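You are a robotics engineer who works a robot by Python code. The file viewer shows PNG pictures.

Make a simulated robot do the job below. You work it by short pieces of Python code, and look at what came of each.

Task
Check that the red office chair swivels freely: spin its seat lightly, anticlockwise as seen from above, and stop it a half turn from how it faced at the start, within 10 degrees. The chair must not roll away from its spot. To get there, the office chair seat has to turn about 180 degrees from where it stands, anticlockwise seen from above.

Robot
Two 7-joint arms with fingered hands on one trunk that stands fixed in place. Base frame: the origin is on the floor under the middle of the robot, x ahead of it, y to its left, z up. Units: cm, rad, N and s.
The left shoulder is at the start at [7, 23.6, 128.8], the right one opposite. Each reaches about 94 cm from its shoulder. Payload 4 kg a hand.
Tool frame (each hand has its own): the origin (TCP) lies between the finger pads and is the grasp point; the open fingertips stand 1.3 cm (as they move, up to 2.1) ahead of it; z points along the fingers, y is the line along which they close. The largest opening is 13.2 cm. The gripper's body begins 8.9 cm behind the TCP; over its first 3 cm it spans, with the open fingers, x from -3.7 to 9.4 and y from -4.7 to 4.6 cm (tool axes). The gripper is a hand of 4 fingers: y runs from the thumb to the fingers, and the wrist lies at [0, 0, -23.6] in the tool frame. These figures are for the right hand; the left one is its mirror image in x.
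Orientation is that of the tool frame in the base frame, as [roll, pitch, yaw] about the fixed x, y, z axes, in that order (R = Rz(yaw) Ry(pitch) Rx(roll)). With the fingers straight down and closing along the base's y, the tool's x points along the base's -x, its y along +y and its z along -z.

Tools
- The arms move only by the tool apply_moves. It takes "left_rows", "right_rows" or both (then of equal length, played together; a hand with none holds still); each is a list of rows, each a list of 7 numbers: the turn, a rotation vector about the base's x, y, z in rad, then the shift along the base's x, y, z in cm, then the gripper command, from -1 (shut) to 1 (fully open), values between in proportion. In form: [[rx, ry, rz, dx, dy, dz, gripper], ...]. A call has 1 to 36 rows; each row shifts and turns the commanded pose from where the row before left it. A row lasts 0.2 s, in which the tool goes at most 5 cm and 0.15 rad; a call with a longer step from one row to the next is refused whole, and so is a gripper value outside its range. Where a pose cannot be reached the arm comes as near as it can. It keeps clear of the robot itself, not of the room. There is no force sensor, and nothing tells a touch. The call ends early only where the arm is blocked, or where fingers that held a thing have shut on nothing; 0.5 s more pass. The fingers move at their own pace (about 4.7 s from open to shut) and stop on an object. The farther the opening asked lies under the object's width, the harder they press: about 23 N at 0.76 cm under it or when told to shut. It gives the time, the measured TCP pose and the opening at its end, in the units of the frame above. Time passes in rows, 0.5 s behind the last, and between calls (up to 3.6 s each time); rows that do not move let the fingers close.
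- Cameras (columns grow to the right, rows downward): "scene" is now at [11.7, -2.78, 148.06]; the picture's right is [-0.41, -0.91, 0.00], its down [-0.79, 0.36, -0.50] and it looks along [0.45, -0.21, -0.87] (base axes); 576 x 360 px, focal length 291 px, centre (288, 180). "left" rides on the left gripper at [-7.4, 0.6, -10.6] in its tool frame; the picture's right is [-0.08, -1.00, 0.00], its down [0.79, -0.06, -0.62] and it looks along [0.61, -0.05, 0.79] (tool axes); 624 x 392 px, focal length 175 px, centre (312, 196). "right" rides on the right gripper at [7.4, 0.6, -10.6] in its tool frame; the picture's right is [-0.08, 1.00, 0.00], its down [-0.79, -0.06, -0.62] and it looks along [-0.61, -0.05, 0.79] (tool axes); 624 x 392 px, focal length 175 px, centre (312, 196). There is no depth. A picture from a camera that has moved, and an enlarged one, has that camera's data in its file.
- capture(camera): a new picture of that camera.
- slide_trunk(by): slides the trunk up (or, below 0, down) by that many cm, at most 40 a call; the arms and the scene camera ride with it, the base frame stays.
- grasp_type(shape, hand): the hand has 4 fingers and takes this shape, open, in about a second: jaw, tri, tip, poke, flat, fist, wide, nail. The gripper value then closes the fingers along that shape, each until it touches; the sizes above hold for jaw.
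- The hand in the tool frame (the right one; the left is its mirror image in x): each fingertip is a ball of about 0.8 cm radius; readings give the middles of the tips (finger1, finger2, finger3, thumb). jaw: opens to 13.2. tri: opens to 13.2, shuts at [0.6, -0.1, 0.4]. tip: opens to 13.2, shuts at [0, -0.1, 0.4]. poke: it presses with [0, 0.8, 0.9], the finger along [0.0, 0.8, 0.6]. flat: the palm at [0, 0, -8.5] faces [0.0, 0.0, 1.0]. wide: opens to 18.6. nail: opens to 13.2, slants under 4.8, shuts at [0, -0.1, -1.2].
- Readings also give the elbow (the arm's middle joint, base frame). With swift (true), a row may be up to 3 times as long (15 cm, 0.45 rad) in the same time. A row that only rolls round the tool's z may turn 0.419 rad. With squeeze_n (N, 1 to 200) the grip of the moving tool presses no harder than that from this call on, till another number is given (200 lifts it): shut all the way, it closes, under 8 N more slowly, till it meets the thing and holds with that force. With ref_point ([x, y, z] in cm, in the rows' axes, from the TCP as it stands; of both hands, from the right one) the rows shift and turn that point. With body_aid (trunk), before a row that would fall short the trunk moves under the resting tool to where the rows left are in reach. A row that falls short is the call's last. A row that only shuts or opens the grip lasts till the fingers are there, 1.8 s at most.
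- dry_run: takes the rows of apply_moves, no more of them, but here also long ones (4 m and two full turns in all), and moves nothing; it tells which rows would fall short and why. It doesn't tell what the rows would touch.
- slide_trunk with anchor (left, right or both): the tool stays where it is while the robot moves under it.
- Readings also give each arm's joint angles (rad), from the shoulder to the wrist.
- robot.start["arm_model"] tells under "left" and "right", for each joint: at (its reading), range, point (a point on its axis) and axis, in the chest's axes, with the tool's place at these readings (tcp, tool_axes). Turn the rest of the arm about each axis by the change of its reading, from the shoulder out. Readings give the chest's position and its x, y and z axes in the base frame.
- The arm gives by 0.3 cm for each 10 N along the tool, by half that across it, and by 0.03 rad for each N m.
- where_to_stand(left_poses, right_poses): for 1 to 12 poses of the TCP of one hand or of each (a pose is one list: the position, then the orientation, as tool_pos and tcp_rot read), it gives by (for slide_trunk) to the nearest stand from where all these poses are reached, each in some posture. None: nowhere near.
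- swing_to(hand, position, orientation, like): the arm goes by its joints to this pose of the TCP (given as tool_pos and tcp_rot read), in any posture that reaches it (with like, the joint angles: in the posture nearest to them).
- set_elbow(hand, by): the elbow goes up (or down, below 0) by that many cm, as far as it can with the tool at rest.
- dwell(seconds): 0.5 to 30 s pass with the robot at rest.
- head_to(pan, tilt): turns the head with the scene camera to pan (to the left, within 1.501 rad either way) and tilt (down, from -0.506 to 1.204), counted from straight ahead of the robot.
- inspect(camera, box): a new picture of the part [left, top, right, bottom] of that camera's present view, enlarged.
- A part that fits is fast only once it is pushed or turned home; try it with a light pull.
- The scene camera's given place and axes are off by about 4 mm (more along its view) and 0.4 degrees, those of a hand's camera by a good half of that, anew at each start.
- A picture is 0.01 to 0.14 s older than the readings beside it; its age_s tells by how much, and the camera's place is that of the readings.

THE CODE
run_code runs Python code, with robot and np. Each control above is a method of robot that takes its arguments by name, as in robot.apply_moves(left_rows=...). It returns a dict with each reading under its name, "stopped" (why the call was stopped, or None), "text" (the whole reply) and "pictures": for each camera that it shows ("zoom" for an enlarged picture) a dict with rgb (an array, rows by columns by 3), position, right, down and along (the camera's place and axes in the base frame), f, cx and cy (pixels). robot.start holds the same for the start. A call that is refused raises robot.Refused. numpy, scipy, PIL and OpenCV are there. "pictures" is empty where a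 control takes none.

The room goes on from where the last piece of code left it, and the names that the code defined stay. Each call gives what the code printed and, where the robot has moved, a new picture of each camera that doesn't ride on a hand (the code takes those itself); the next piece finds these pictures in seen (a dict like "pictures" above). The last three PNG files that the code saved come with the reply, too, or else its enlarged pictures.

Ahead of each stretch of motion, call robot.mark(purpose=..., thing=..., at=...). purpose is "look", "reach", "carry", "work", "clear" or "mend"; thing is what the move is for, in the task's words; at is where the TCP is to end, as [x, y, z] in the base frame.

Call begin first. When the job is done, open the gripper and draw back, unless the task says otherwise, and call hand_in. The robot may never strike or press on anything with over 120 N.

Request:
begin()

```text
The code runs in /workdir/runs/start0.
clock: 0.0
left_tool_pos: [62.21, 20.39, 115.93]
left_tcp_rot: [3.141, -0.002, 3.14]
left_grip_width: 13.17
left_shape: jaw
left_fingertips: [[-2.31, 7.38, 0.49], [-0.07, 7.3, 0.51], [2.33, 7.34, 0.48], [0.07, -7.66, 0.36]]
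left_joint angles: [2.183, 0.36, -2.136, 1.253, -1.461, 0.635, -2.375]
left_elbow: [35.42, 33.17, 146.54]
right_tool_pos: [46.05, -15.21, 120.3]
right_tcp_rot: [-3.141, -0.001, -3.141]
right_grip_width: 13.19
right_shape: jaw
right_fingertips: [[2.33, 7.31, 0.42], [0.01, 7.43, 0.5], [-2.37, 7.39, 0.52], [0.03, -7.46, 0.37]]
right_joint angles: [2.386, 0.562, -1.901, 1.934, -1.461, 0.674, 1.295]
right_elbow: [29.23, -39.52, 150.71]
trunk travel left (down, up): [-76.7, 17.3]
chest position: [0.47, -0.04, 128.79]
chest axes: [[1.0, 0.0004, -0.0038], [-0.0004, 1.0, 0.0], [0.0038, 0.0, 1.0]]
head pan, tilt: [-0.426, 1.045]
at 0 s; pictures: scene
```

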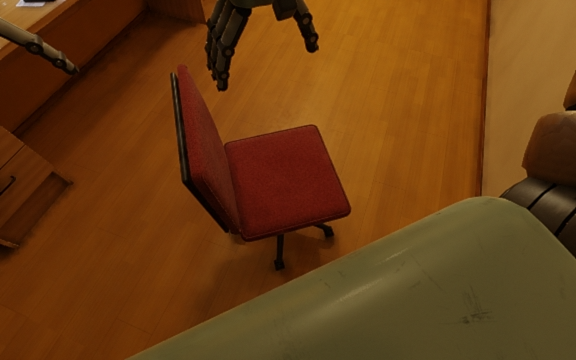

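```python
from PIL import Image
import json
s=robot.start
print({k:v for k,v in s.items() if k not in('pictures','text')})
P0=s['pictures']['scene']
print({k:v for k,v in P0.items() if k!='rgb'})
def sv(p,name,scale=1,gamma=1.0):
    a=np.asarray(p['rgb'] if isinstance(p,dict) else p).astype(float)/255
    a=(a**gamma*255).astype(np.uint8)
    im=Image.fromarray(a)
    if scale!=1: im=im.resize((int(im.width*scale),int(im.height*scale)),Image.LANCZOS)
    im.save(name)
L0=robot.capture(camera='left')['pictures']['left']
R0=robot.capture(camera='right')['pictures']['right']
for p in (L0,R0): print({k:v for k,v in p.items() if k!='rgb'})
sv(P0,'s0.png',2.5,0.7);sv(L0,'l0.png',2,0.7);sv(R0,'r0.png',2,0.7)
```

```text
{'stopped': None, 'clock': 0.0, 'left_tool_pos': [62.21, 20.39, 115.93], 'left_tcp_rot': [3.141, -0.002, 3.14], 'left_grip_width': 13.17, 'left_shape': 'jaw', 'left_fingertips': [[-2.31, 7.38, 0.49], [-0.07, 7.3, 0.51], [2.33, 7.34, 0.48], [0.07, -7.66, 0.36]], 'left_joint angles': [2.183, 0.36, -2.136, 1.253, -1.461, 0.635, -2.375], 'left_elbow': [35.42, 33.17, 146.54], 'right_tool_pos': [46.05, -15.21, 120.3], 'right_tcp_rot': [-3.141, -0.001, -3.141], 'right_grip_width': 13.19, 'right_shape': 'jaw', 'right_fingertips': [[2.33, 7.31, 0.42], [0.01, 7.43, 0.5], [-2.37, 7.39, 0.52], [0.03, -7.46, 0.37]], 'right_joint angles': [2.386, 0.562, -1.901, 1.934, -1.461, 0.674, 1.295], 'right_elbow': [29.23, -39.52, 150.71], 'trunk travel left (down, up)': [-76.7, 17.3], 'chest position': [0.47, -0.04, 128.79], 'chest axes': [[1.0, 0.0004, -0.0038], [-0.0004, 1.0, 0.0], [0.0038, 0.0, 1.0]], 'head pan, tilt': [-0.426, 1.045], 'arm_model': {'left': {'at': [2.18411, 0.35884, -2.13646, 1.25402, -1.46067, 0.63582, -2.37609], 'range': [[-1.15192, 2.96706], [-0.40143, 2.56563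], [-2.56563, 2.56563], [0.03491, 2.51327], [-1.46608, 1.46608], [-2.00713, 2.00713], [-3.00197, 3.00197]], 'point': [[6.51, 16.23, 0.05], [6.51, 23.56, 0.05], [14.47, 27.22, 5.7], [34.77, 33.28, 18.04], [57.86, 17.12, 17.57], [61.13, 20.48, 11.28], [61.17, 20.48, 5.78]], 'axis': [[0.0, -1.0, 0.0], [-0.5787, 0.0, 0.8156], [-0.7636, -0.3512, -0.5418], [0.335, 0.5017, -0.7975], [-0.5537, -0.58, -0.5975], [-0.7209, 0.693, -0.0046], [-0.0065, 0.0, 1.0]], 'slides': [False, False, False, False, False, False, False], 'tcp': [61.29, 20.48, -12.35], 'tool_axes': [[-1.0, 0.0001, -0.0065], [0.0001, 1.0, 0.0], [0.0065, 0.0, -1.0]]}, 'right': {'at': [2.38534, 0.56165, -1.90136, 1.93417, -1.46067, 0.67422, 1.29434], 'range': [[-1.15192, 2.96706], [-0.40143, 2.56563], [-2.56563, 2.56563], [0.03491, 2.51327], [-1.46608, 1.46608], [-2.00713, 2.00713], [-3.00197, 3.00197]], 'point': [[6.51, -16.22, 0.05], [6.51, -23.54, 0.05], [12.54, -29.09, 6.49], [28.43, -39.53, 21.97], [40.23, -13.93, 21.62], [44.99, -15.27, 15.52], [45.03, -15.27, 10.02]], 'axis': [[0.0, -1.0, 0.0], [0.73, 0.0, -0.6834], [0.5784, -0.5326, 0.6179], [-0.5723, 0.2748, 0.7726], [0.7473, -0.2132, 0.6294], [0.2728, 0.9621, 0.0021], [0.0068, 0.0002, -1.0]], 'slides': [False, False, False, False, False, False, False], 'tcp': [45.15, -15.26, -8.12], 'tool_axes': [[-1.0, -0.0003, -0.0068], [-0.0003, 1.0, 0.0002], [0.0068, 0.0002, -1.0]]}}}
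{'position': array([ 11.7 ,  -2.78, 148.06]), 'right': array([-0.4123, -0.9111,  0.0015]), 'down': array([-0.79  ,  0.3567, -0.4987]), 'along': array([ 0.4538, -0.2068, -0.8668]), 'f': 290.7, 'cx': 288.0, 'cy': 180.0, 'age_s': 0.015}
{'position': array([ 69.65,  20.94, 126.39]), 'right': array([ 7.81e-02, -9.97e-01, -7.00e-04]), 'down': array([-0.7844, -0.0619,  0.617 ]), 'along': array([-0.6153, -0.0477, -0.7869]), 'f': 174.9, 'cx': 312.0, 'cy': 196.0, 'age_s': 0.038}
{'position': array([ 38.73, -14.7 , 130.85]), 'right': array([7.73e-02, 9.97e-01, 6.00e-04]), 'down': array([ 0.7859, -0.0612,  0.6152]), 'along': array([ 0.6134, -0.0471, -0.7883]), 'f': 174.9, 'cx': 312.0, 'cy': 196.0, 'age_s': 0.032}
at 0 s; pictures: s0.png, l0.png, r0.png
```

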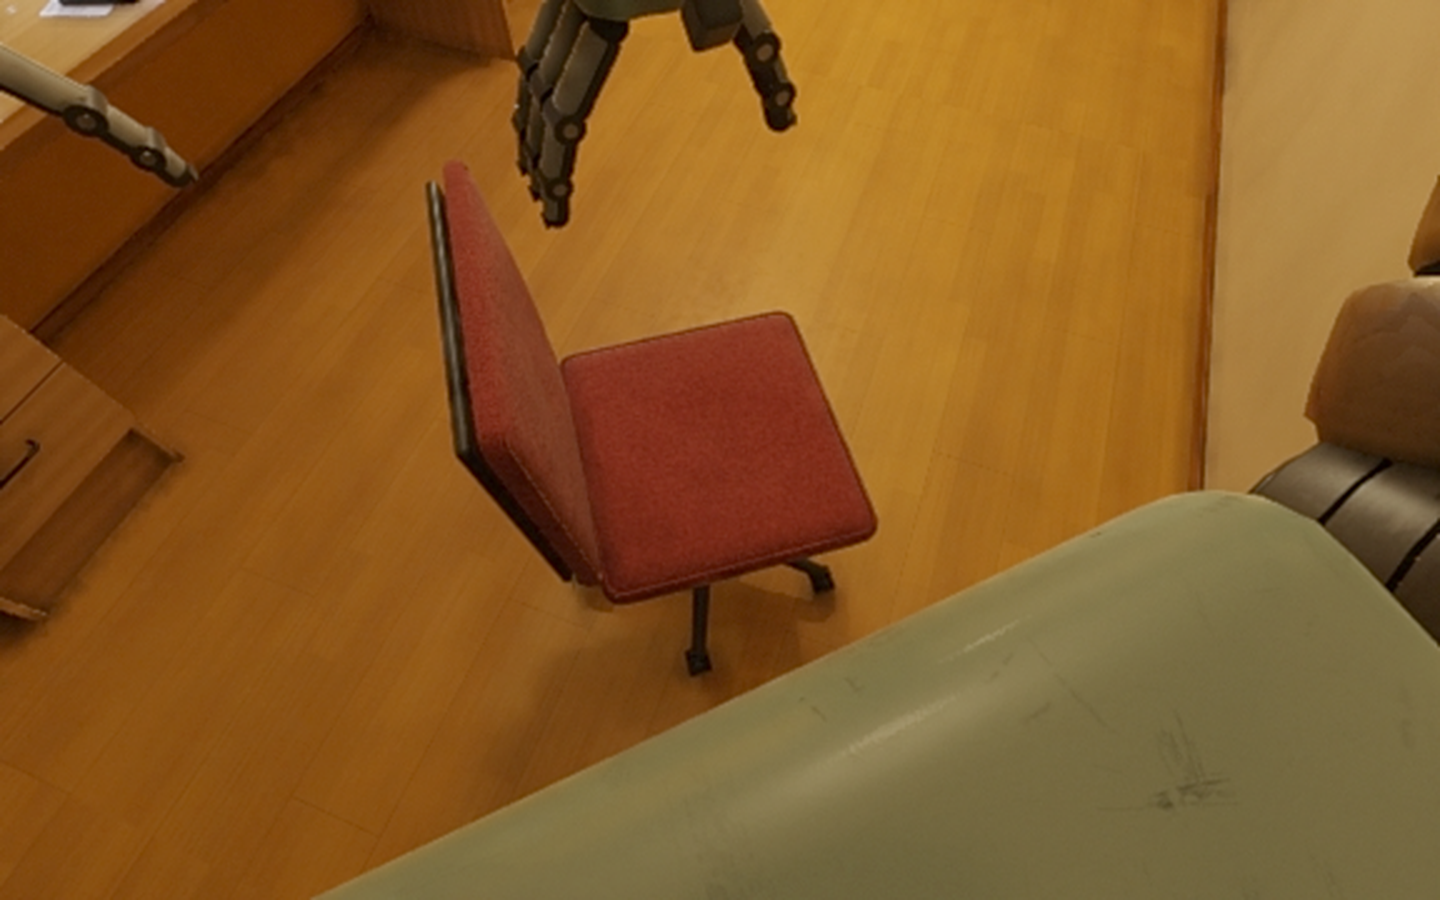

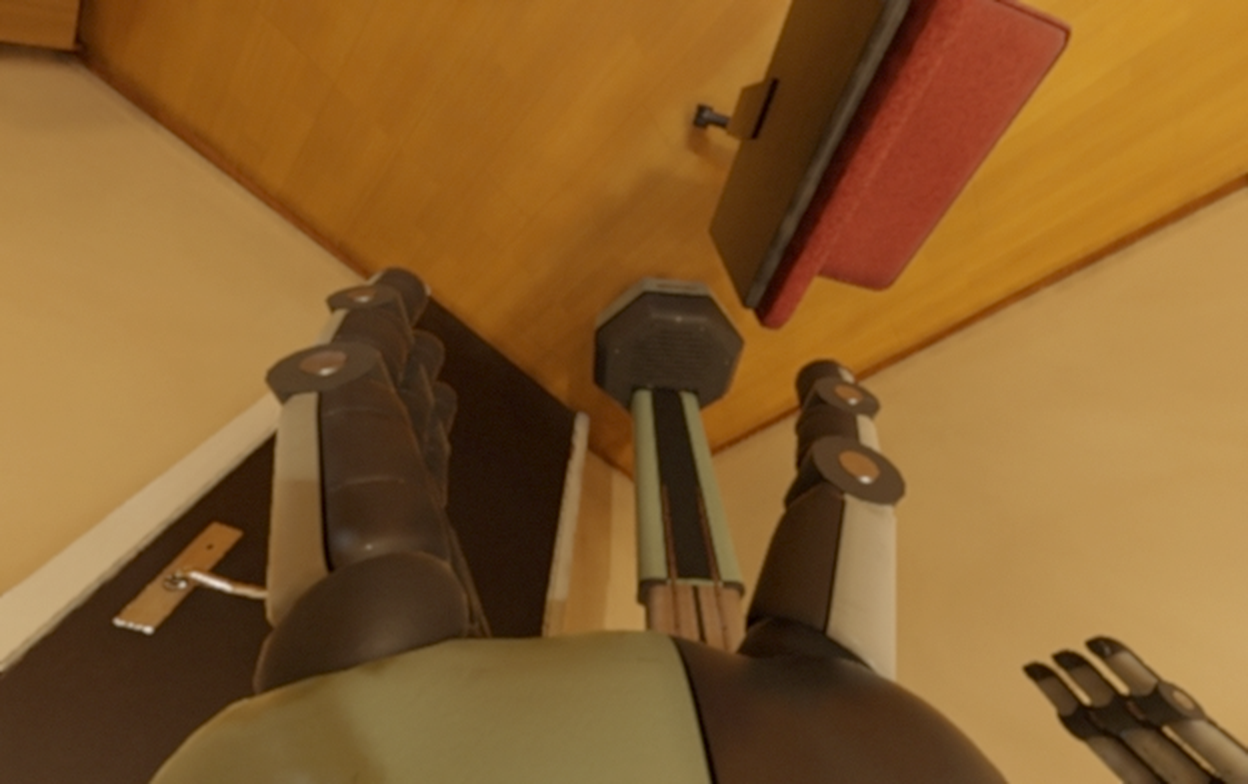

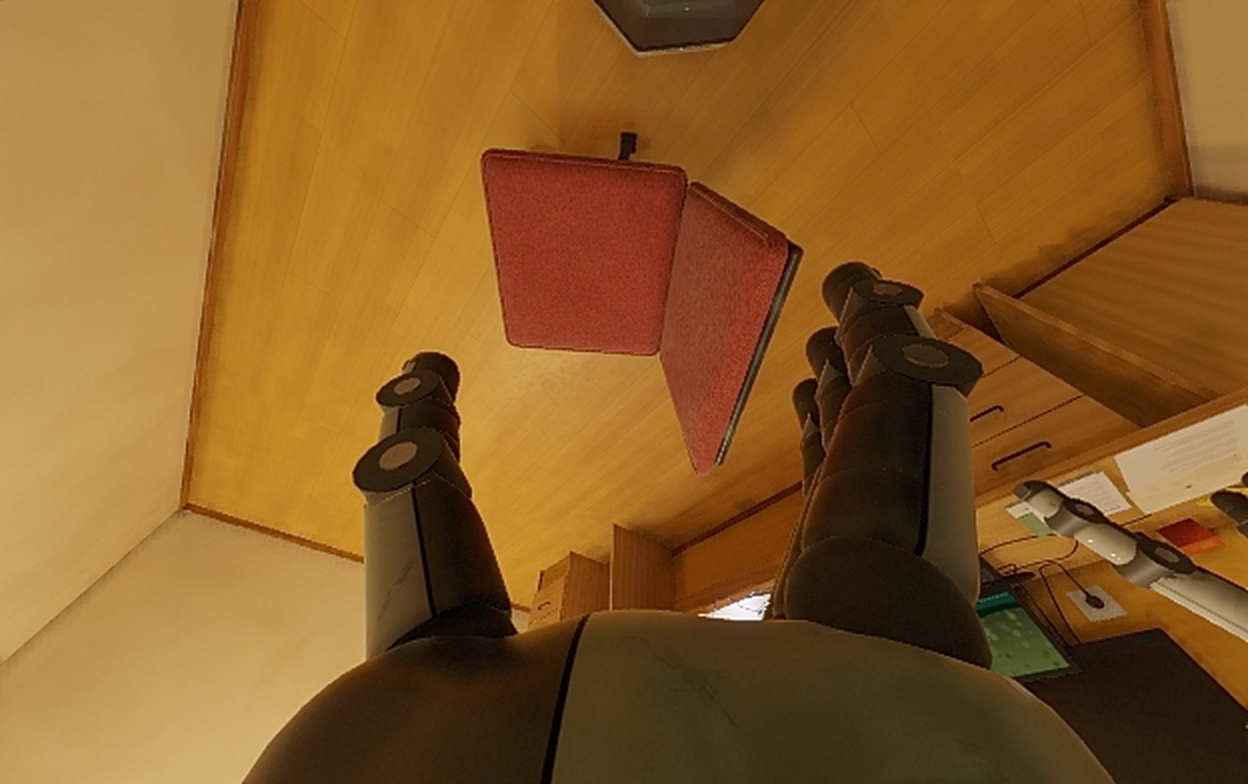

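```python
Z1=robot.inspect(camera='scene',box=[150,50,380,290])['pictures']['zoom']
Z2=robot.inspect(camera='right',box=[225,50,425,250])['pictures']['zoom']
Z3=robot.inspect(camera='left',box=[335,0,545,175])['pictures']['zoom']
for p in (Z1,Z2,Z3): print(p['rgb'].shape,{k:v for k,v in p.items() if k!='rgb'})
sv(Z1,'z1.png',1,0.65);sv(Z2,'z2.png',1,0.65);sv(Z3,'z3.png',1,0.65)
```

```text
(360, 576, 3) {'position': array([ 11.7 ,  -2.78, 148.06]), 'right': array([-0.4123, -0.9111,  0.0015]), 'down': array([-0.79  ,  0.3567, -0.4987]), 'along': array([ 0.4538, -0.2068, -0.8668]), 'f': 436.0, 'cx': 322.5, 'cy': 195.0, 'age_s': 0.015}
(392, 624, 3) {'position': array([ 38.73, -14.7 , 130.85]), 'right': array([7.73e-02, 9.97e-01, 6.00e-04]), 'down': array([ 0.7859, -0.0612,  0.6152]), 'along': array([ 0.6134, -0.0471, -0.7883]), 'f': 342.9, 'cx': 286.5, 'cy': 286.2, 'age_s': 0.032}
(392, 624, 3) {'position': array([ 69.65,  20.94, 126.39]), 'right': array([ 7.81e-02, -9.97e-01, -7.00e-04]), 'down': array([-0.7844, -0.0619,  0.617 ]), 'along': array([-0.6153, -0.0477, -0.7869]), 'f': 391.9, 'cx': 25.3, 'cy': 439.0, 'age_s': 0.038}
at 0 s; pictures: z1.png, z2.png, z3.png
```

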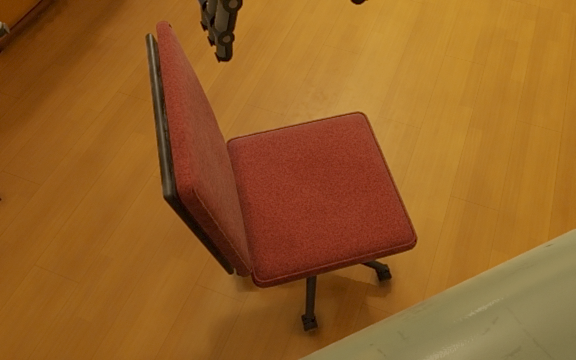

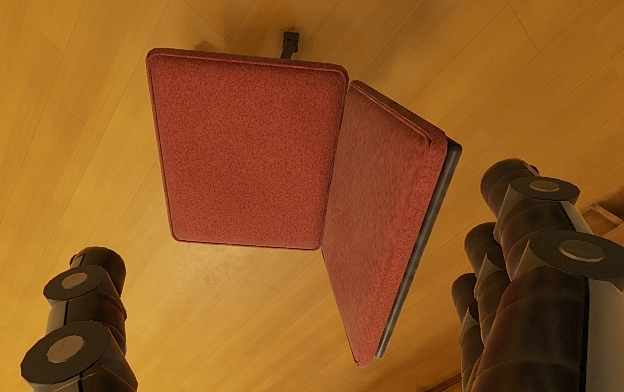

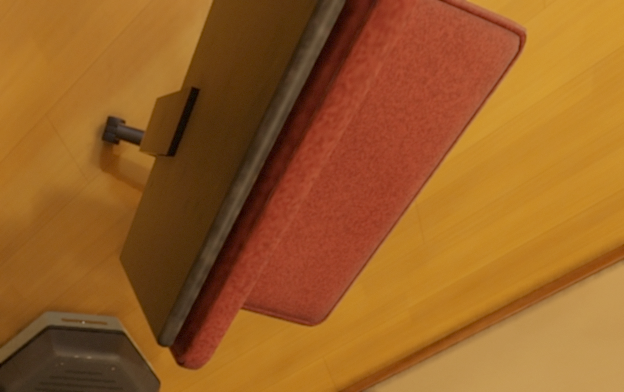

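```python
def ray(p,u,v):
    d=p['along']+p['right']*(u-p['cx'])/p['f']+p['down']*(v-p['cy'])/p['f']
    return np.array(p['position']),d/np.linalg.norm(d)
def tri(*obs):
    A=np.zeros((3,3));b=np.zeros(3);R=[]
    for p,u,v in obs:
        o,d=ray(p,u,v);M=np.eye(3)-np.outer(d,d);A+=M;b+=M@o;R.append((o,M))
    x=np.linalg.solve(A,b)
    return x.round(1),[round(float(np.linalg.norm(M@(x-o))),2) for o,M in R]
def onz(p,u,v,z):
    o,d=ray(p,u,v);return o+d*(z-o[2])/d[2]
def proj(p,X):
    X=np.asarray(X,float)-p['position'];w=X@p['along']
    return np.stack([p['cx']+p['f']*(X@p['right'])/w,p['cy']+p['f']*(X@p['down'])/w],-1)
print('seat front far',tri((Z1,364,112),(Z2,173,239),(Z3,526,33)))
print('seat front near',tri((Z1,417,243),(Z2,147,54),(Z3,319,323)))
print('seat rear near',tri((Z1,257,283),(Z2,347,69)))
print('seat rear far',tri((Z1,228,141),(Z2,320,249)))
print('back top far red',tri((Z1,163,22),(Z2,364,366)))
print('back top near red',tri((Z1,185,192),(Z2,440,138),(Z3,190,366)))
print('shell top near',tri((Z1,168,196),(Z2,456,147),(Z3,165,343)))
print('shell top far',tri((Z1,150,36),(Z2,379,356)))
print('caster near',tri((Z1,309,322),(Z2,291,40)))
for z in (3,5,7):
  print(onz(Z1,309,322,z),onz(Z1,383,272,z),onz(Z3,113,130,z))
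for nm,b in dict(a=[160,55,230,130],b=[165,150,270,250],c=[250,190,360,280]).items():
    p=robot.inspect(camera='scene',box=b)['pictures']['zoom'];globals()['S'+nm]=p;sv(p,f'z{nm}.png',2,0.6)
```

```text
seat front far (array([ 86.5, -50.9,  45. ]), [0.51, 0.57, 0.15])
seat front near (array([ 42.5, -43.6,  45.6]), [0.26, 0.28, 0.17])
seat rear near (array([47.8, -2.8, 49.5]), [0.32, 0.32])
seat rear far (array([88.8, -9.3, 51. ]), [0.11, 0.11])
back top far red (array([90.9, -4.2, 89.9]), [0.33, 0.33])
back top near red (array([51.4,  2.3, 89.2]), [0.41, 0.51, 0.24])
shell top near (array([53.1,  5.1, 87.5]), [0.37, 0.44, 0.29])
shell top far (array([91.4, -0.8, 87.3]), [0.32, 0.32])
caster near (array([ 43.8, -13.3,   9.9]), [0.41, 0.41])
[ 45.58925516 -13.48463567   3.        ] [ 50.76146822 -43.84112554   3.        ] [71.65076524 -0.56940187  3.        ]
[ 45.1220105  -13.33704659   5.        ] [ 50.2229122  -43.27499945   5.        ] [71.6183353  -0.22076094  5.        ]
[ 44.65476584 -13.18945752   7.        ] [ 49.68435618 -42.70887336   7.        ] [71.58590536  0.12787998  7.        ]
at 0 s; pictures: za.png, zb.png, zc.png
```

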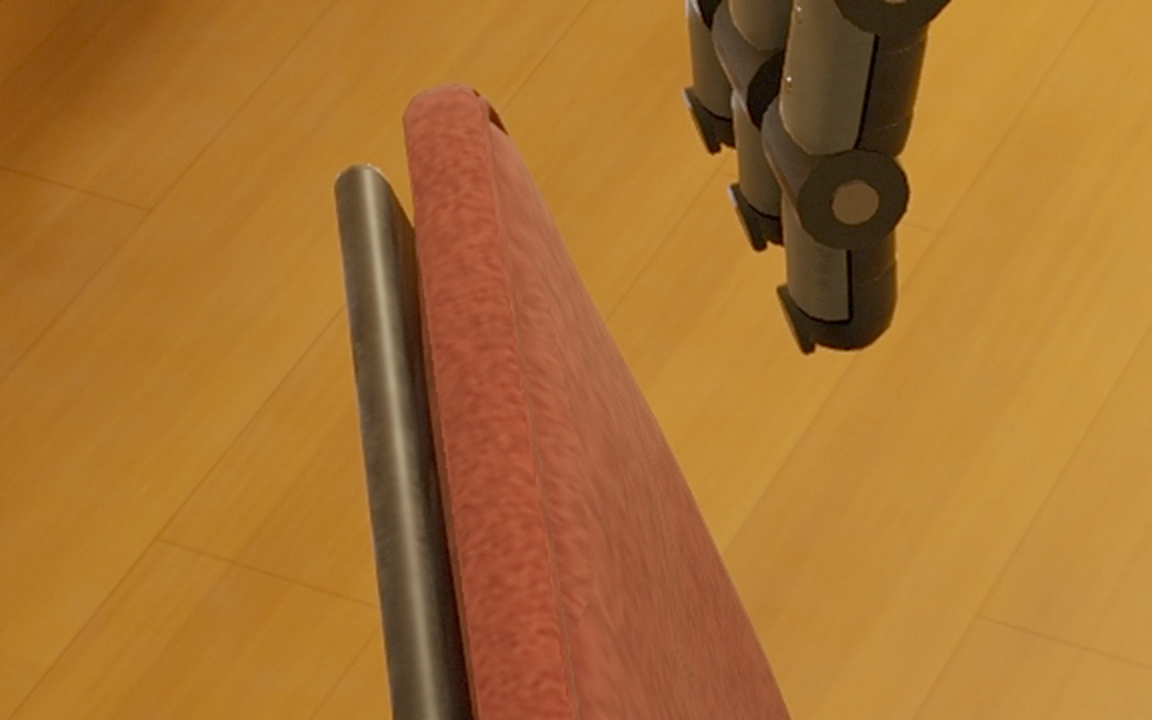

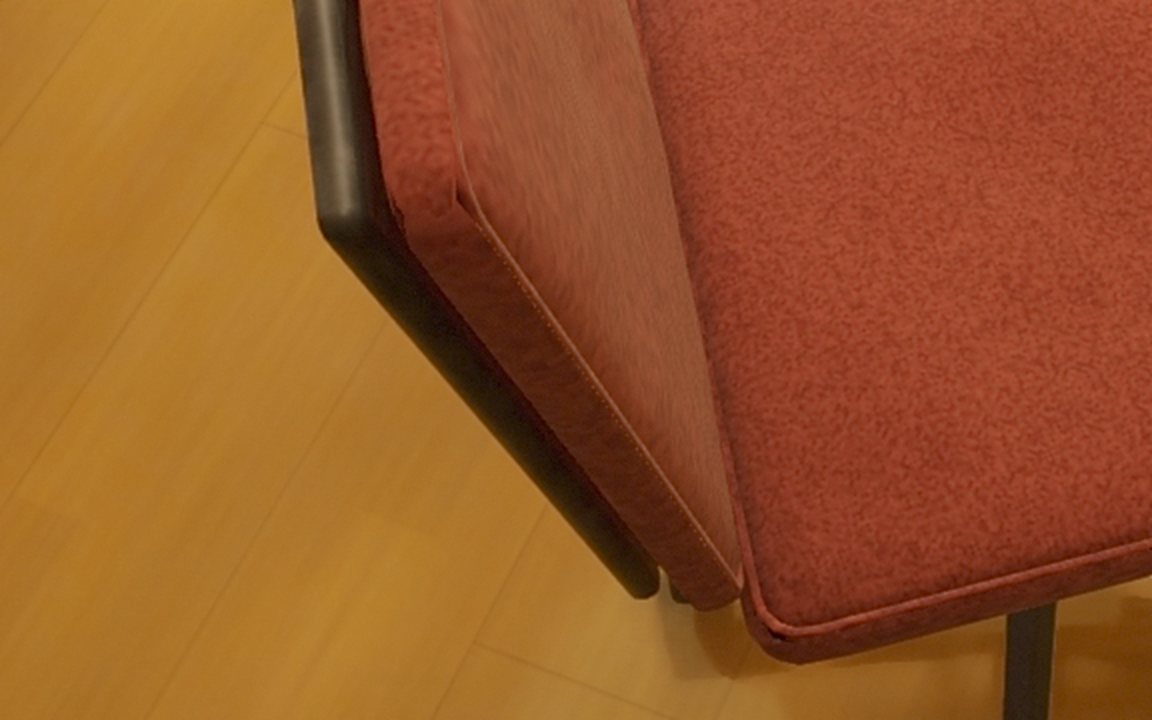

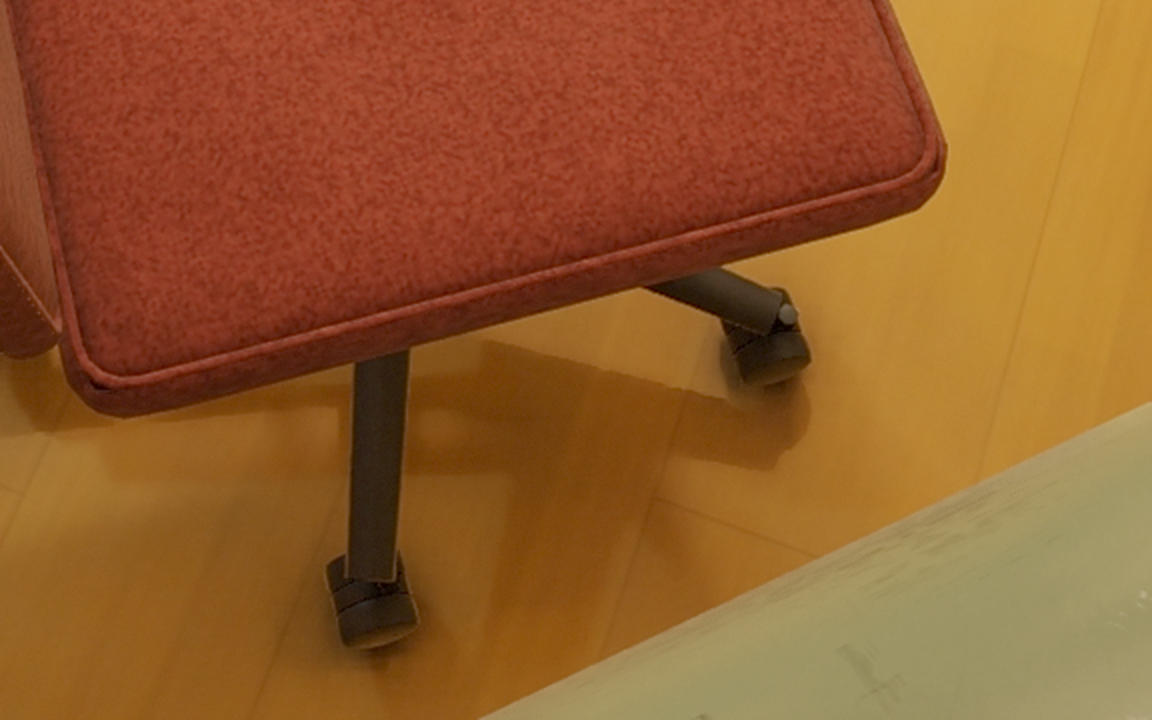

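```python
Rc=robot.inspect(camera='right',box=[270,50,360,110])['pictures']['zoom']
Lc=robot.inspect(camera='left',box=[330,25,420,90])['pictures']['zoom']
Lt=robot.inspect(camera='left',box=[345,110,445,175])['pictures']['zoom']
sv(Rc,'a.png',2,0.55);sv(Lc,'b.png',2,0.55);sv(Lt,'c.png',2,0.6)
```

```text
at 0 s; pictures: a.png, b.png, c.png
```

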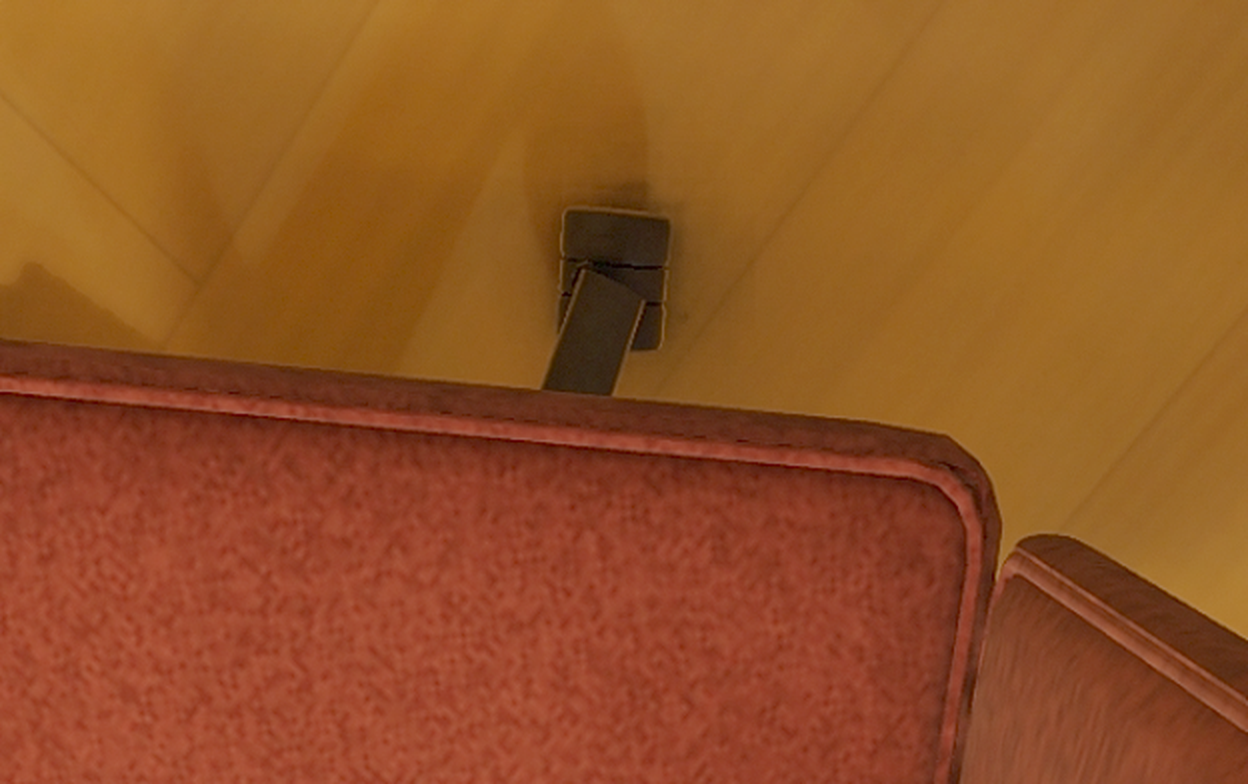

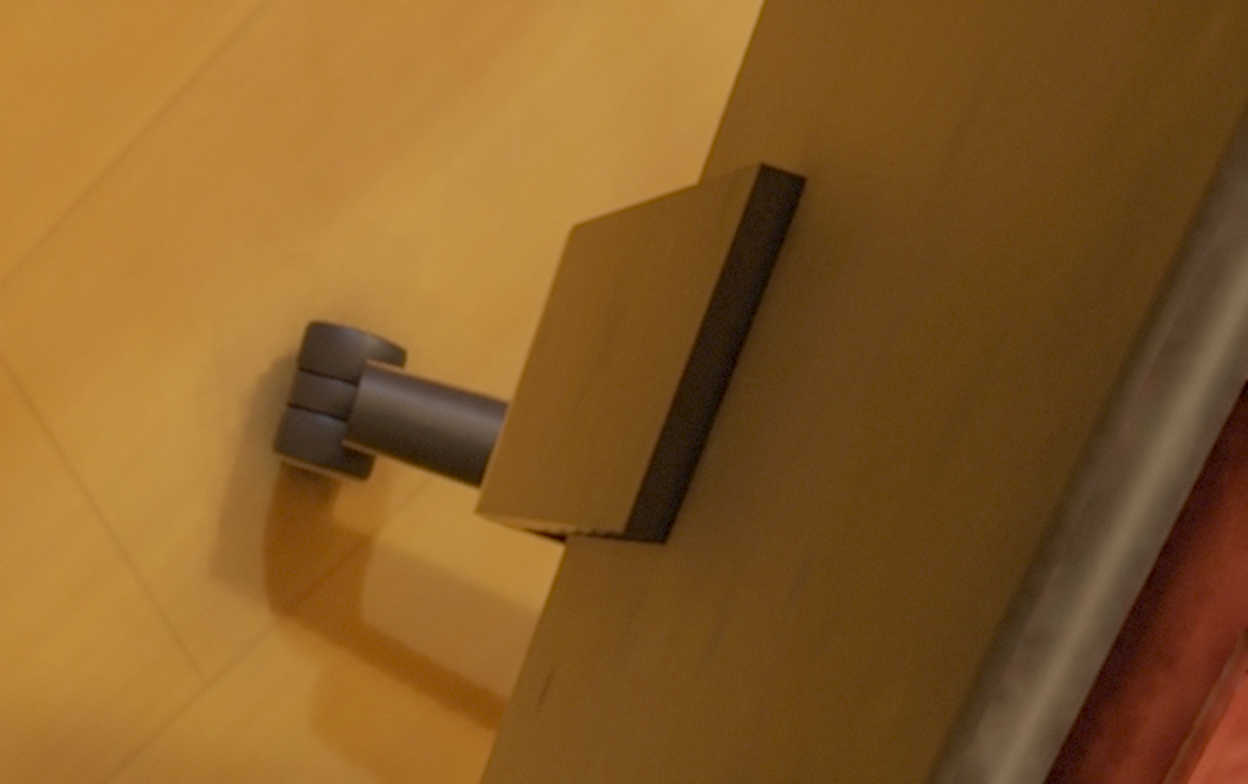

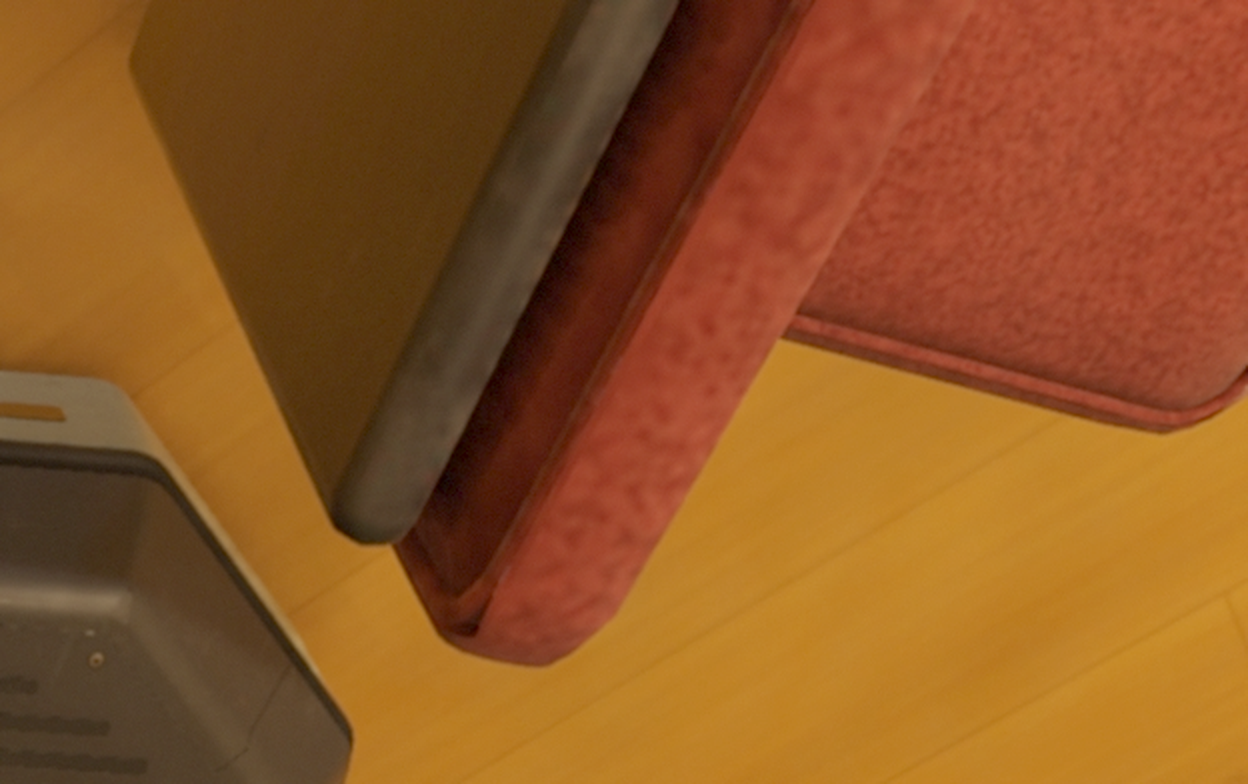

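```python
Rt=robot.inspect(camera='right',box=[330,80,430,145])['pictures']['zoom']
Rf=robot.inspect(camera='right',box=[305,180,405,245])['pictures']['zoom']
Sd=robot.inspect(camera='scene',box=[215,115,365,250])['pictures']['zoom']
sv(Rt,'d.png',2,0.6);sv(Rf,'e.png',2,0.6);sv(Sd,'f.png',2,0.6)
```

```text
at 0 s; pictures: d.png, e.png, f.png
```

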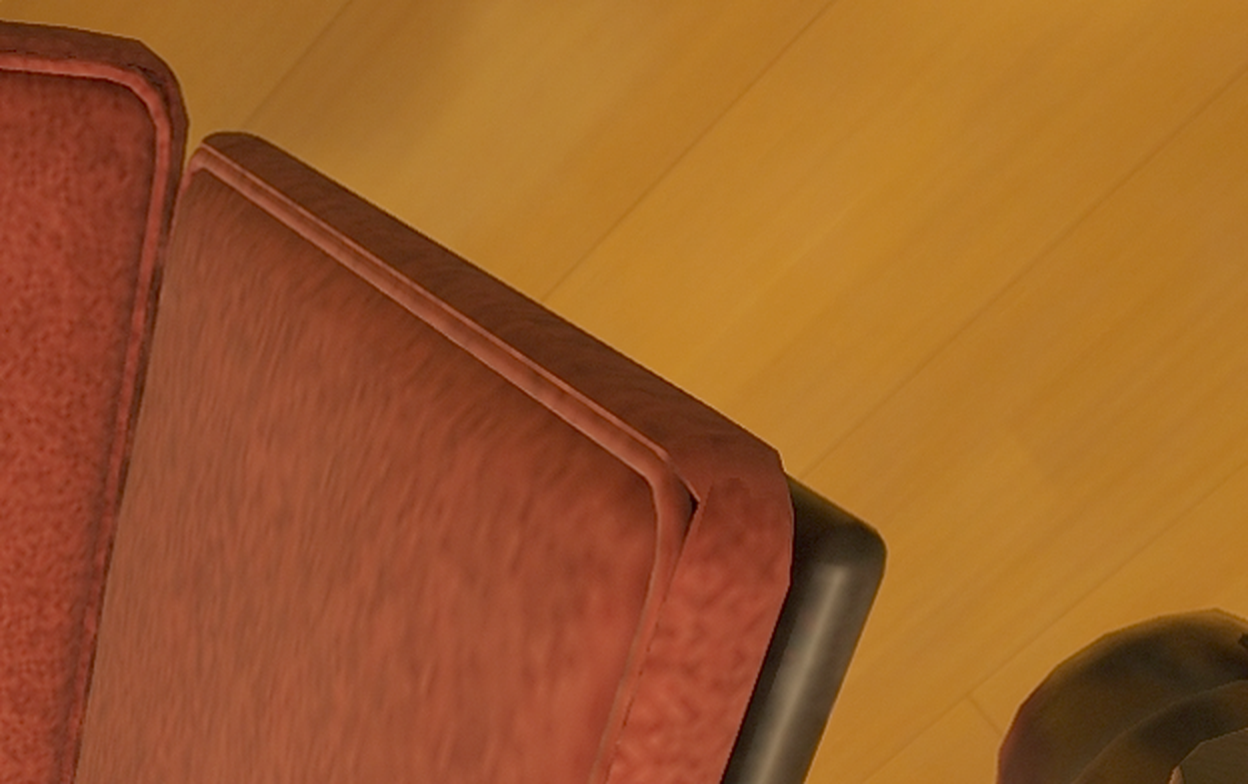

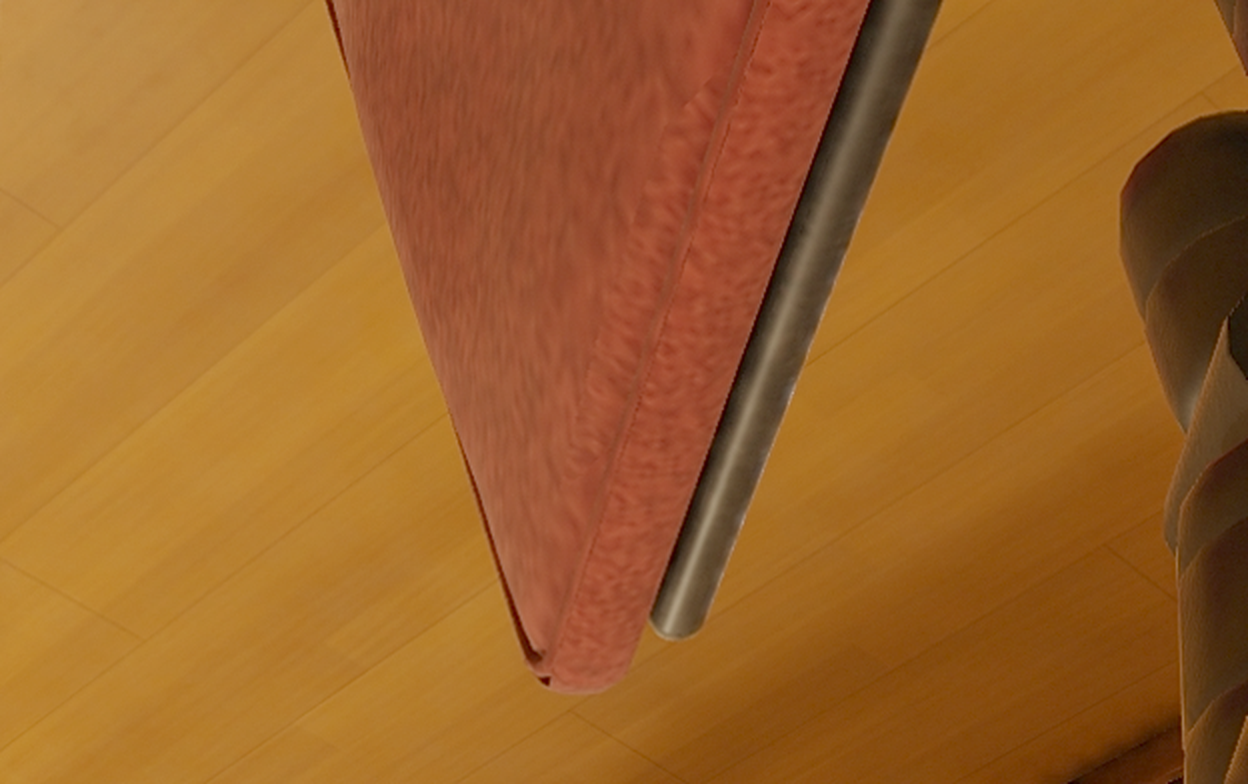

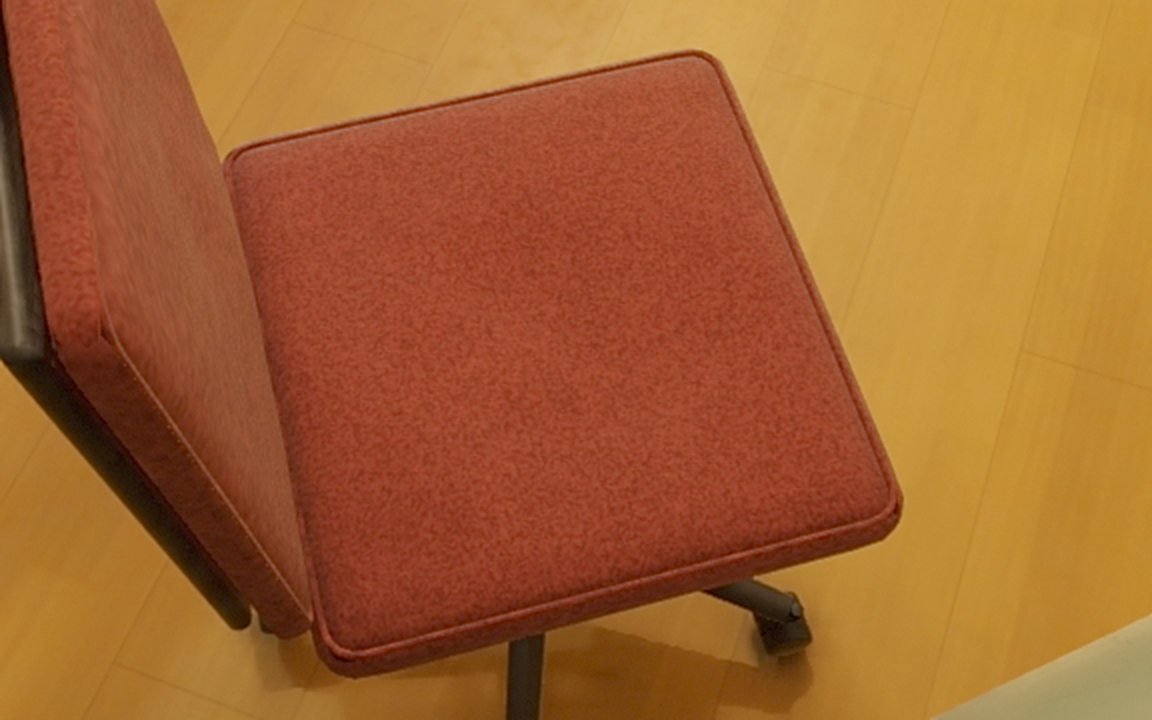

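```python
from scipy.optimize import least_squares
from scipy.spatial.transform import Rotation as Rot
h=lambda p,u,v:(p,u/2,v/2)
E={'far':[h(Sd,260,145),h(Sd,680,54),(Z2,185,241),(Z2,310,249),(Z3,450,3),(Z3,515,28)],
   'front':[h(Sd,730,85),h(Sd,890,475),(Z2,149,70),(Z2,171,230),(Z3,517,55),(Z3,331,312)],
   'near':[h(Sd,380,650),h(Sd,860,527),h(Rc,0,383),h(Rc,900,465),(Z2,165,54),h(Lt,810,325),h(Lt,1140,415)],
   'rear':[h(Sd,232,200),h(Sd,317,600),h(Rc,972,540),h(Rc,945,770),h(Rt,160,150),h(Rt,90,630)]}
def res(x):
    cx,cy,a,w,d,z=x;b=np.array([np.cos(a),np.sin(a)]);t=np.array([-b[1],b[0]]);r=[]
    for k,obs in E.items():
        for p,u,v in obs:
            q=onz(p,u,v,z)[:2]-[cx,cy]
            r.append({'far':q@t+w/2,'near':q@t-w/2,'rear':q@b-d/2,'front':q@b+d/2}[k])
    return r
f=least_squares(res,[67,-26,1.42,43,42,48]);print(f.x,np.degrees(f.x[2]),np.round(f.fun,2))
seatfit=f.x
print('leg tip',tri(h(Sc,370,580),h(Rc,615,283)))
for z in (7,8,9,10):
    A=onz(*h(Sc,370,580),z)[:2];A2=onz(*h(Rc,615,283),z)[:2];B=onz(*h(Sc,779,310),z)[:2];C=onz(*h(Lc,355,403),z)[:2]
    def rr(x):
        return np.concatenate([x[:2]+x[2]*np.array([np.cos(x[3]+k*2*np.pi/5),np.sin(x[3]+k*2*np.pi/5)])-P for k,P in((0,A),(0,A2),(1,B),(-1,C))])
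    g=least_squares(rr,[67,-26,25,2.65]);print(z,g.x.round(2),np.degrees(g.x[3])-72,g.fun.round(2))
b0=np.array([np.cos(f.x[2]),np.sin(f.x[2])]);t0=np.array([-b0[1],b0[0]])
def loc(X):
    q=X[0][:2]-f.x[:2];return round(q@b0,1),round(q@t0,1),X[0][2],X[1]
print('front piping top near',loc(tri(h(Sb,459,202),h(Rt,697,503))))
print('front piping top far',loc(tri(h(Sa,477,93),h(Rf,545,681))))
print('front piping bottom near',loc(tri(h(Sb,740,585),h(Rt,203,155))))
print('shell top near',loc(tri(h(Sb,345,215),h(Rt,835,565),h(Lt,375,510))))
print('shell top far',loc(tri(h(Sa,362,175),h(Rf,678,630))))
print('shell bottom near',loc(tri(h(Sb,640,597),h(Lt,131,68))))
print('rear piping top near',loc(tri(h(Sb,400,215),h(Lt,473,630))))
```

```text
[ 67.21260683 -26.46660196   1.41787207  44.27702416  41.46744583
  46.67618402] 81.23808528523664 [-0.46 -0.46  0.57  0.6  -0.05 -0.19 -0.17  0.2   0.1  -0.25  0.1   0.01
 -0.32 -0.05  0.2   0.16  0.27 -0.23 -0.03  0.4   0.32 -0.31 -0.02 -0.28
 -0.1 ]
leg tip (array([ 44.2, -13.5,  12. ]), [0.25, 0.25])
7 [ 68.01 -25.59  25.65   2.68] 81.58914508938983 [-0.51 -0.47  0.67 -0.45 -0.41  0.4   0.25  0.52]
8 [ 67.84 -25.48  25.63   2.68] 81.44866820430252 [-0.4  -0.4   0.59 -0.29 -0.34  0.27  0.15  0.41]
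9 [ 67.66 -25.38  25.61   2.68] 81.30795061571402 [-0.29 -0.32  0.51 -0.13 -0.27  0.14  0.05  0.3 ]
10 [ 67.49 -25.27  25.59   2.67] 81.16699341974967 [-0.17 -0.25  0.42  0.03 -0.2   0.02 -0.05  0.2 ]
front piping top near (np.float64(25.1), np.float64(20.0), np.float64(89.1), [0.17, 0.17])
front piping top far (np.float64(25.0), np.float64(-21.3), np.float64(88.7), [0.33, 0.33])
front piping bottom near (np.float64(21.2), np.float64(20.6), np.float64(51.8), [0.17, 0.17])
shell top near (np.float64(29.0), np.float64(18.4), np.float64(87.5), [0.29, 0.31, 0.14])
shell top far (np.float64(29.0), np.float64(-19.8), np.float64(87.7), [0.31, 0.31])
shell bottom near (np.float64(26.3), np.float64(18.8), np.float64(49.5), [0.11, 0.11])
rear piping top near (np.float64(27.0), np.float64(19.8), np.float64(89.2), [0.22, 0.22])
at 0 s; pictures: none, as the robot has not moved
```

```python
AX=np.array([67.45,-25.7,0]); SC=np.array([*seatfit[:2],0]); a0=seatfit[2]
B0=np.array([*b0,0]);T0=np.array([*t0,0]);UP=np.array([0,0,1.])
cur=s
def pose(r,hand='right'): return np.array(r[hand+'_tool_pos'],float),Rot.from_euler('xyz',r[hand+'_tcp_rot'])
def grasp(t,tilt_y=0,tilt_x=0,z=84.5,b=26.7):
    p=SC+B0*b+T0*t+UP*z
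    R=Rot.from_matrix(np.stack([np.cross(B0,-UP),B0,-UP],1))*Rot.from_euler('XY',[tilt_x,tilt_y],degrees=True)
    return p,R
def turned(p,R,deg):
    Q=Rot.from_euler('z',deg,degrees=True);return AX+Q.apply(p-AX),Q*R
def rows_from(poses,p,R,g):
    out=[]
    for i,(q,S) in enumerate(poses):
        gg=g[i] if hasattr(g,'__len__') else g
        out.append([*map(float,(S*R.inv()).as_rotvec()),*map(float,q-p),float(gg)]);p,R=q,S
    return out
def test(t,ty,tx,dz):
    p,R=grasp(t,ty,tx);p=p+UP*dz
    ps=[(p+UP*10,R),(p,R)]+[turned(p,R,d) for d in np.arange(10,181,10)]
    ps.append((ps[-1][0]+UP*10,ps[-1][1]))
    return robot.dry_run(right_rows=rows_from(ps,*pose(cur),1))
print(grasp(2,0,10)[1].as_matrix().round(2),grasp(2,10,0)[1].as_matrix().round(2))
for t,ty,tx,dz in [(3,0,0,0),(3,0,0,15)]:
    r=test(t,ty,tx,dz);print(t,ty,tx,dz,r['text'])
print(r.keys())
```

```text
[[-0.99  0.15 -0.03]
 [ 0.15  0.97 -0.17]
 [ 0.   -0.17 -0.98]] [[-0.97  0.15 -0.17]
 [ 0.15  0.99  0.03]
 [ 0.17  0.   -0.98]]
3 0 0 0 right hand would fall short: row 2, 20, 21 (row 2: joint 3 at its end (1 is at the shoulder); short by 6.0 cm and 0.0 rad; another posture of the arm reaches the last pose; with body_aid the robot looks for a place from which the rows are in reach)
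right fingertips at the last pose, as now bent (base frame): [[67.6, -59.5, 94.0], [65.3, -59.2, 94.0], [63.1, -58.8, 94.0], [67.6, -44.4, 94.1]]
3 0 0 15 right hand would fall short: row 2, 21 (row 2: joint 3 at its end (1 is at the shoulder); short by 9.5 cm and 0.0 rad; the last pose is in reach with the trunk moved by -5.0 cm; with body_aid the robot looks for a place from which the rows are in reach)
right fingertips at the last pose, as now bent (base frame): [[67.6, -59.5, 109.0], [65.3, -59.2, 109.0], [63.1, -58.8, 109.0], [67.6, -44.4, 109.1]]
dict_keys(['stopped', 'text', 'right hand would fall short', 'right fingertips at the last pose, as now bent (base frame)', 'pictures'])
at 0 s; pictures: scene
```

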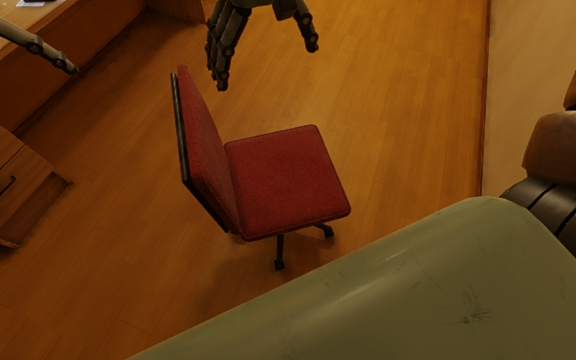

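```python
AM=s['arm_model']
def fk(q,hand='right',full=False):
    m=AM[hand];R=np.eye(3);t=np.zeros(3);pts=[]
    for i in range(7):
        ax=np.array(m['axis'][i]);pt=np.array(m['point'][i]);pts.append(R@pt+t)
        Ri=Rot.from_rotvec(ax/np.linalg.norm(ax)*(q[i]-m['at'][i])).as_matrix()
        t=t+R@(pt-Ri@pt);R=R@Ri
    o=(R@np.array(m['tcp'])+t,R@np.array(m['tool_axes']).T)
    return (*o,np.array(pts)) if full else o
m=AM['right'];pt=np.array(m['point']);print(np.linalg.norm(np.diff(pt,axis=0),axis=1))
lo,hi=np.array(m['range']).T
CH=np.array(s['chest position'])
def ik(p,R,q0,dz,w=0.05):
    tgt=p-CH+UP*dz;Rm=R.as_matrix()
    def r(q):
        a,b=fk(q);return np.concatenate([a-tgt,30*Rot.from_matrix(b@Rm.T).as_rotvec(),w*(q-q0)])
    f=least_squares(r,np.clip(q0,lo+.011,hi-.011),bounds=(lo+.01,hi-.01),max_nfev=60)
    return f.x,np.linalg.norm(f.fun[:6])
import time
t1=time.time()
for tx in (0,-10,-20):
  for dz in (0,10,20,30):
    p,R=grasp(2,0,tx);q=np.array(m['at']);out=[]
    for d in (0,45,90,135,180):
        q,e=ik(*turned(p,R,d),q,dz);out.append((round(float(e),1),round(float(q[3]),2)))
    print(tx,dz,out,q.round(2))
print(time.time()-t1)
```

```text
[ 7.32       10.42290746 24.51766914 28.19082297  7.85259193  5.50014545]
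0 0 [(1.7, 0.37), (0.0, 1.66), (0.0, 2.09), (0.0, 1.71), (0.1, 0.3)] [ 1.42  0.44 -2.56  0.3  -0.9   0.89 -2.72]
0 10 [(0.6, 0.45), (0.0, 1.79), (0.0, 2.23), (0.0, 1.82), (0.0, 0.59)] [ 1.71  0.53 -2.56  0.59 -1.07  0.8  -2.78]
0 20 [(0.6, 0.55), (0.0, 1.83), (0.0, 2.28), (0.0, 1.84), (0.3, 0.5)] [ 1.84  0.49 -2.56  0.5  -1.34  0.85 -2.99]
0 30 [(1.8, 0.64), (0.0, 1.78), (0.0, 2.23), (0.0, 1.77), (2.3, 0.66)] [ 2.07  0.53 -2.56  0.66 -1.44  0.79 -2.99]
-10 0 [(0.0, 0.56), (0.0, 1.63), (0.0, 1.95), (0.0, 1.6), (0.0, 0.4)] [ 1.46  0.4  -2.56  0.4  -0.99  0.69 -2.69]
-10 10 [(0.0, 0.74), (0.0, 1.74), (0.0, 2.08), (0.0, 1.71), (0.0, 0.68)] [ 1.74  0.49 -2.56  0.68 -1.12  0.62 -2.72]
-10 20 [(0.0, 0.79), (0.0, 1.78), (0.0, 2.13), (0.0, 1.74), (0.0, 0.61)] [ 1.87  0.46 -2.56  0.61 -1.35  0.67 -2.9 ]
-10 30 [(0.0, 0.77), (0.0, 1.75), (0.0, 2.09), (1.6, 1.71), (1.8, 0.7)] [ 2.07  0.48 -2.56  0.7  -1.46  0.65 -2.95]
-20 0 [(0.0, 0.7), (0.0, 1.54), (0.0, 1.79), (0.0, 1.45), (0.1, 0.29)] [ 1.4   0.3  -2.56  0.29 -1.11  0.56 -2.72]
-20 10 [(0.0, 0.89), (0.0, 1.66), (0.0, 1.93), (0.0, 1.58), (0.0, 0.69)] [ 1.72  0.42 -2.56  0.69 -1.2   0.47 -2.68]
-20 20 [(0.0, 0.94), (0.0, 1.7), (0.0, 1.97), (0.0, 1.61), (0.0, 0.69)] [ 1.88  0.42 -2.56  0.69 -1.37  0.51 -2.81]
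-20 30 [(0.0, 0.85), (0.0, 1.67), (0.0, 1.94), (4.6, 1.7), (1.9, 0.79)] [ 2.08  0.45 -2.56  0.79 -1.46  0.49 -2.85]
2.7814598083496094
at 0 s; pictures: none, as the robot has not moved
```

```python
def test(t,ty,tx,dz,end=180):
    p,R=grasp(t,ty,tx);p=p+UP*dz
    ps=[(p+UP*9+T0*4,R),(p,R)]+[turned(p,R,d) for d in np.linspace(0,end,25)[1:]]
    ps.append((ps[-1][0]+UP*9+T0*4,ps[-1][1]))
    return robot.dry_run(right_rows=rows_from(ps,*pose(cur),1))
for t,ty,tx,dz in [(3,0,0,10),(3,0,-5,10),(2,0,-5,10),(1,0,-5,10),(4,0,-5,10),(2,0,-8,10),(0,0,-8,10),(4,0,-8,10),(2,0,-8,0),(2,0,-8,14),(6,10,-5,10),(-2,-10,-5,10),(6,-10,-5,10),(-2,10,-5,10)]:
    r=test(t,ty,tx,dz);print(t,ty,tx,dz,r['text'].split('\n')[0][:200])
```

```text
3 0 0 10 every row is in reach
3 0 -5 10 every row is in reach
2 0 -5 10 every row is in reach
1 0 -5 10 every row is in reach
4 0 -5 10 right hand would fall short: row 26 (row 26: joint 3 at its end (1 is at the shoulder); short by 1.0 cm and 0.035 rad; another posture of the arm reaches the last pose; with body_aid the robot looks f
2 0 -8 10 every row is in reach
0 0 -8 10 every row is in reach
4 0 -8 10 right hand would fall short: row 26 (row 26: joint 3 at its end (1 is at the shoulder); short by 0.9 cm and 0.035 rad; another posture of the arm reaches the last pose; with body_aid the robot looks f
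2 0 -8 0 every row is in reach
2 0 -8 14 every row is in reach
6 10 -5 10 every row is in reach
-2 -10 -5 10 right hand would fall short: row 26 (row 26: joint 3, 7 at its end (1 is at the shoulder); short by 1.0 cm and 0.035 rad; another posture of the arm reaches the last pose; with body_aid the robot look
6 -10 -5 10 right hand would fall short: row 24, 25, 26, 27 (row 24: joint 3, 5 at its end (1 is at the shoulder); short by 3.2 cm and 0.122 rad; another posture of the arm reaches the last pose; with body_aid th
-2 10 -5 10 right hand would fall short: row 1, 2, 3, 4 (row 1: joint 3 at its end (1 is at the shoulder); short by 3.7 cm and 0.035 rad; another posture of the arm reaches the last pose; with body_aid the robot
at 0 s; pictures: scene
```

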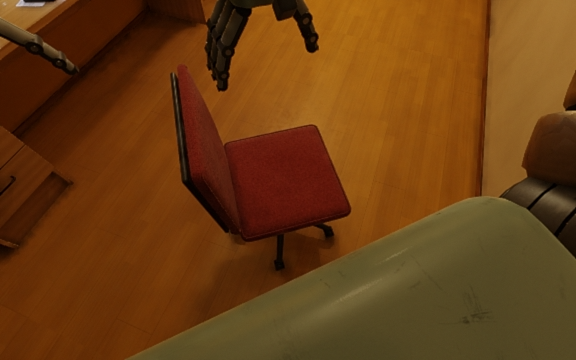

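```python
for ty,tx,dz in [(0,-5,10),(6,-5,10),(12,-5,10),(6,-5,14),(6,-5,7),(12,-5,15)]:
    tc=2+23.6*np.sin(np.radians(ty))
    o=[]
    for dt in (-4,-3,-2,-1,0,1,2,3,4):
        o.append('Y' if test(tc+dt,ty,tx,dz)['text'].startswith('every') else '-')
    print(ty,tx,dz,round(tc,1),''.join(o))
```

```text
0 -5 10 2.0 ---YYY---
6 -5 10 4.5 ---YYYY--
12 -5 10 6.9 ----YYYY-
6 -5 14 4.5 ---YYYY--
6 -5 7 4.5 ---YYYY--
12 -5 15 6.9 ----YYYY-
at 0 s; pictures: scene
```

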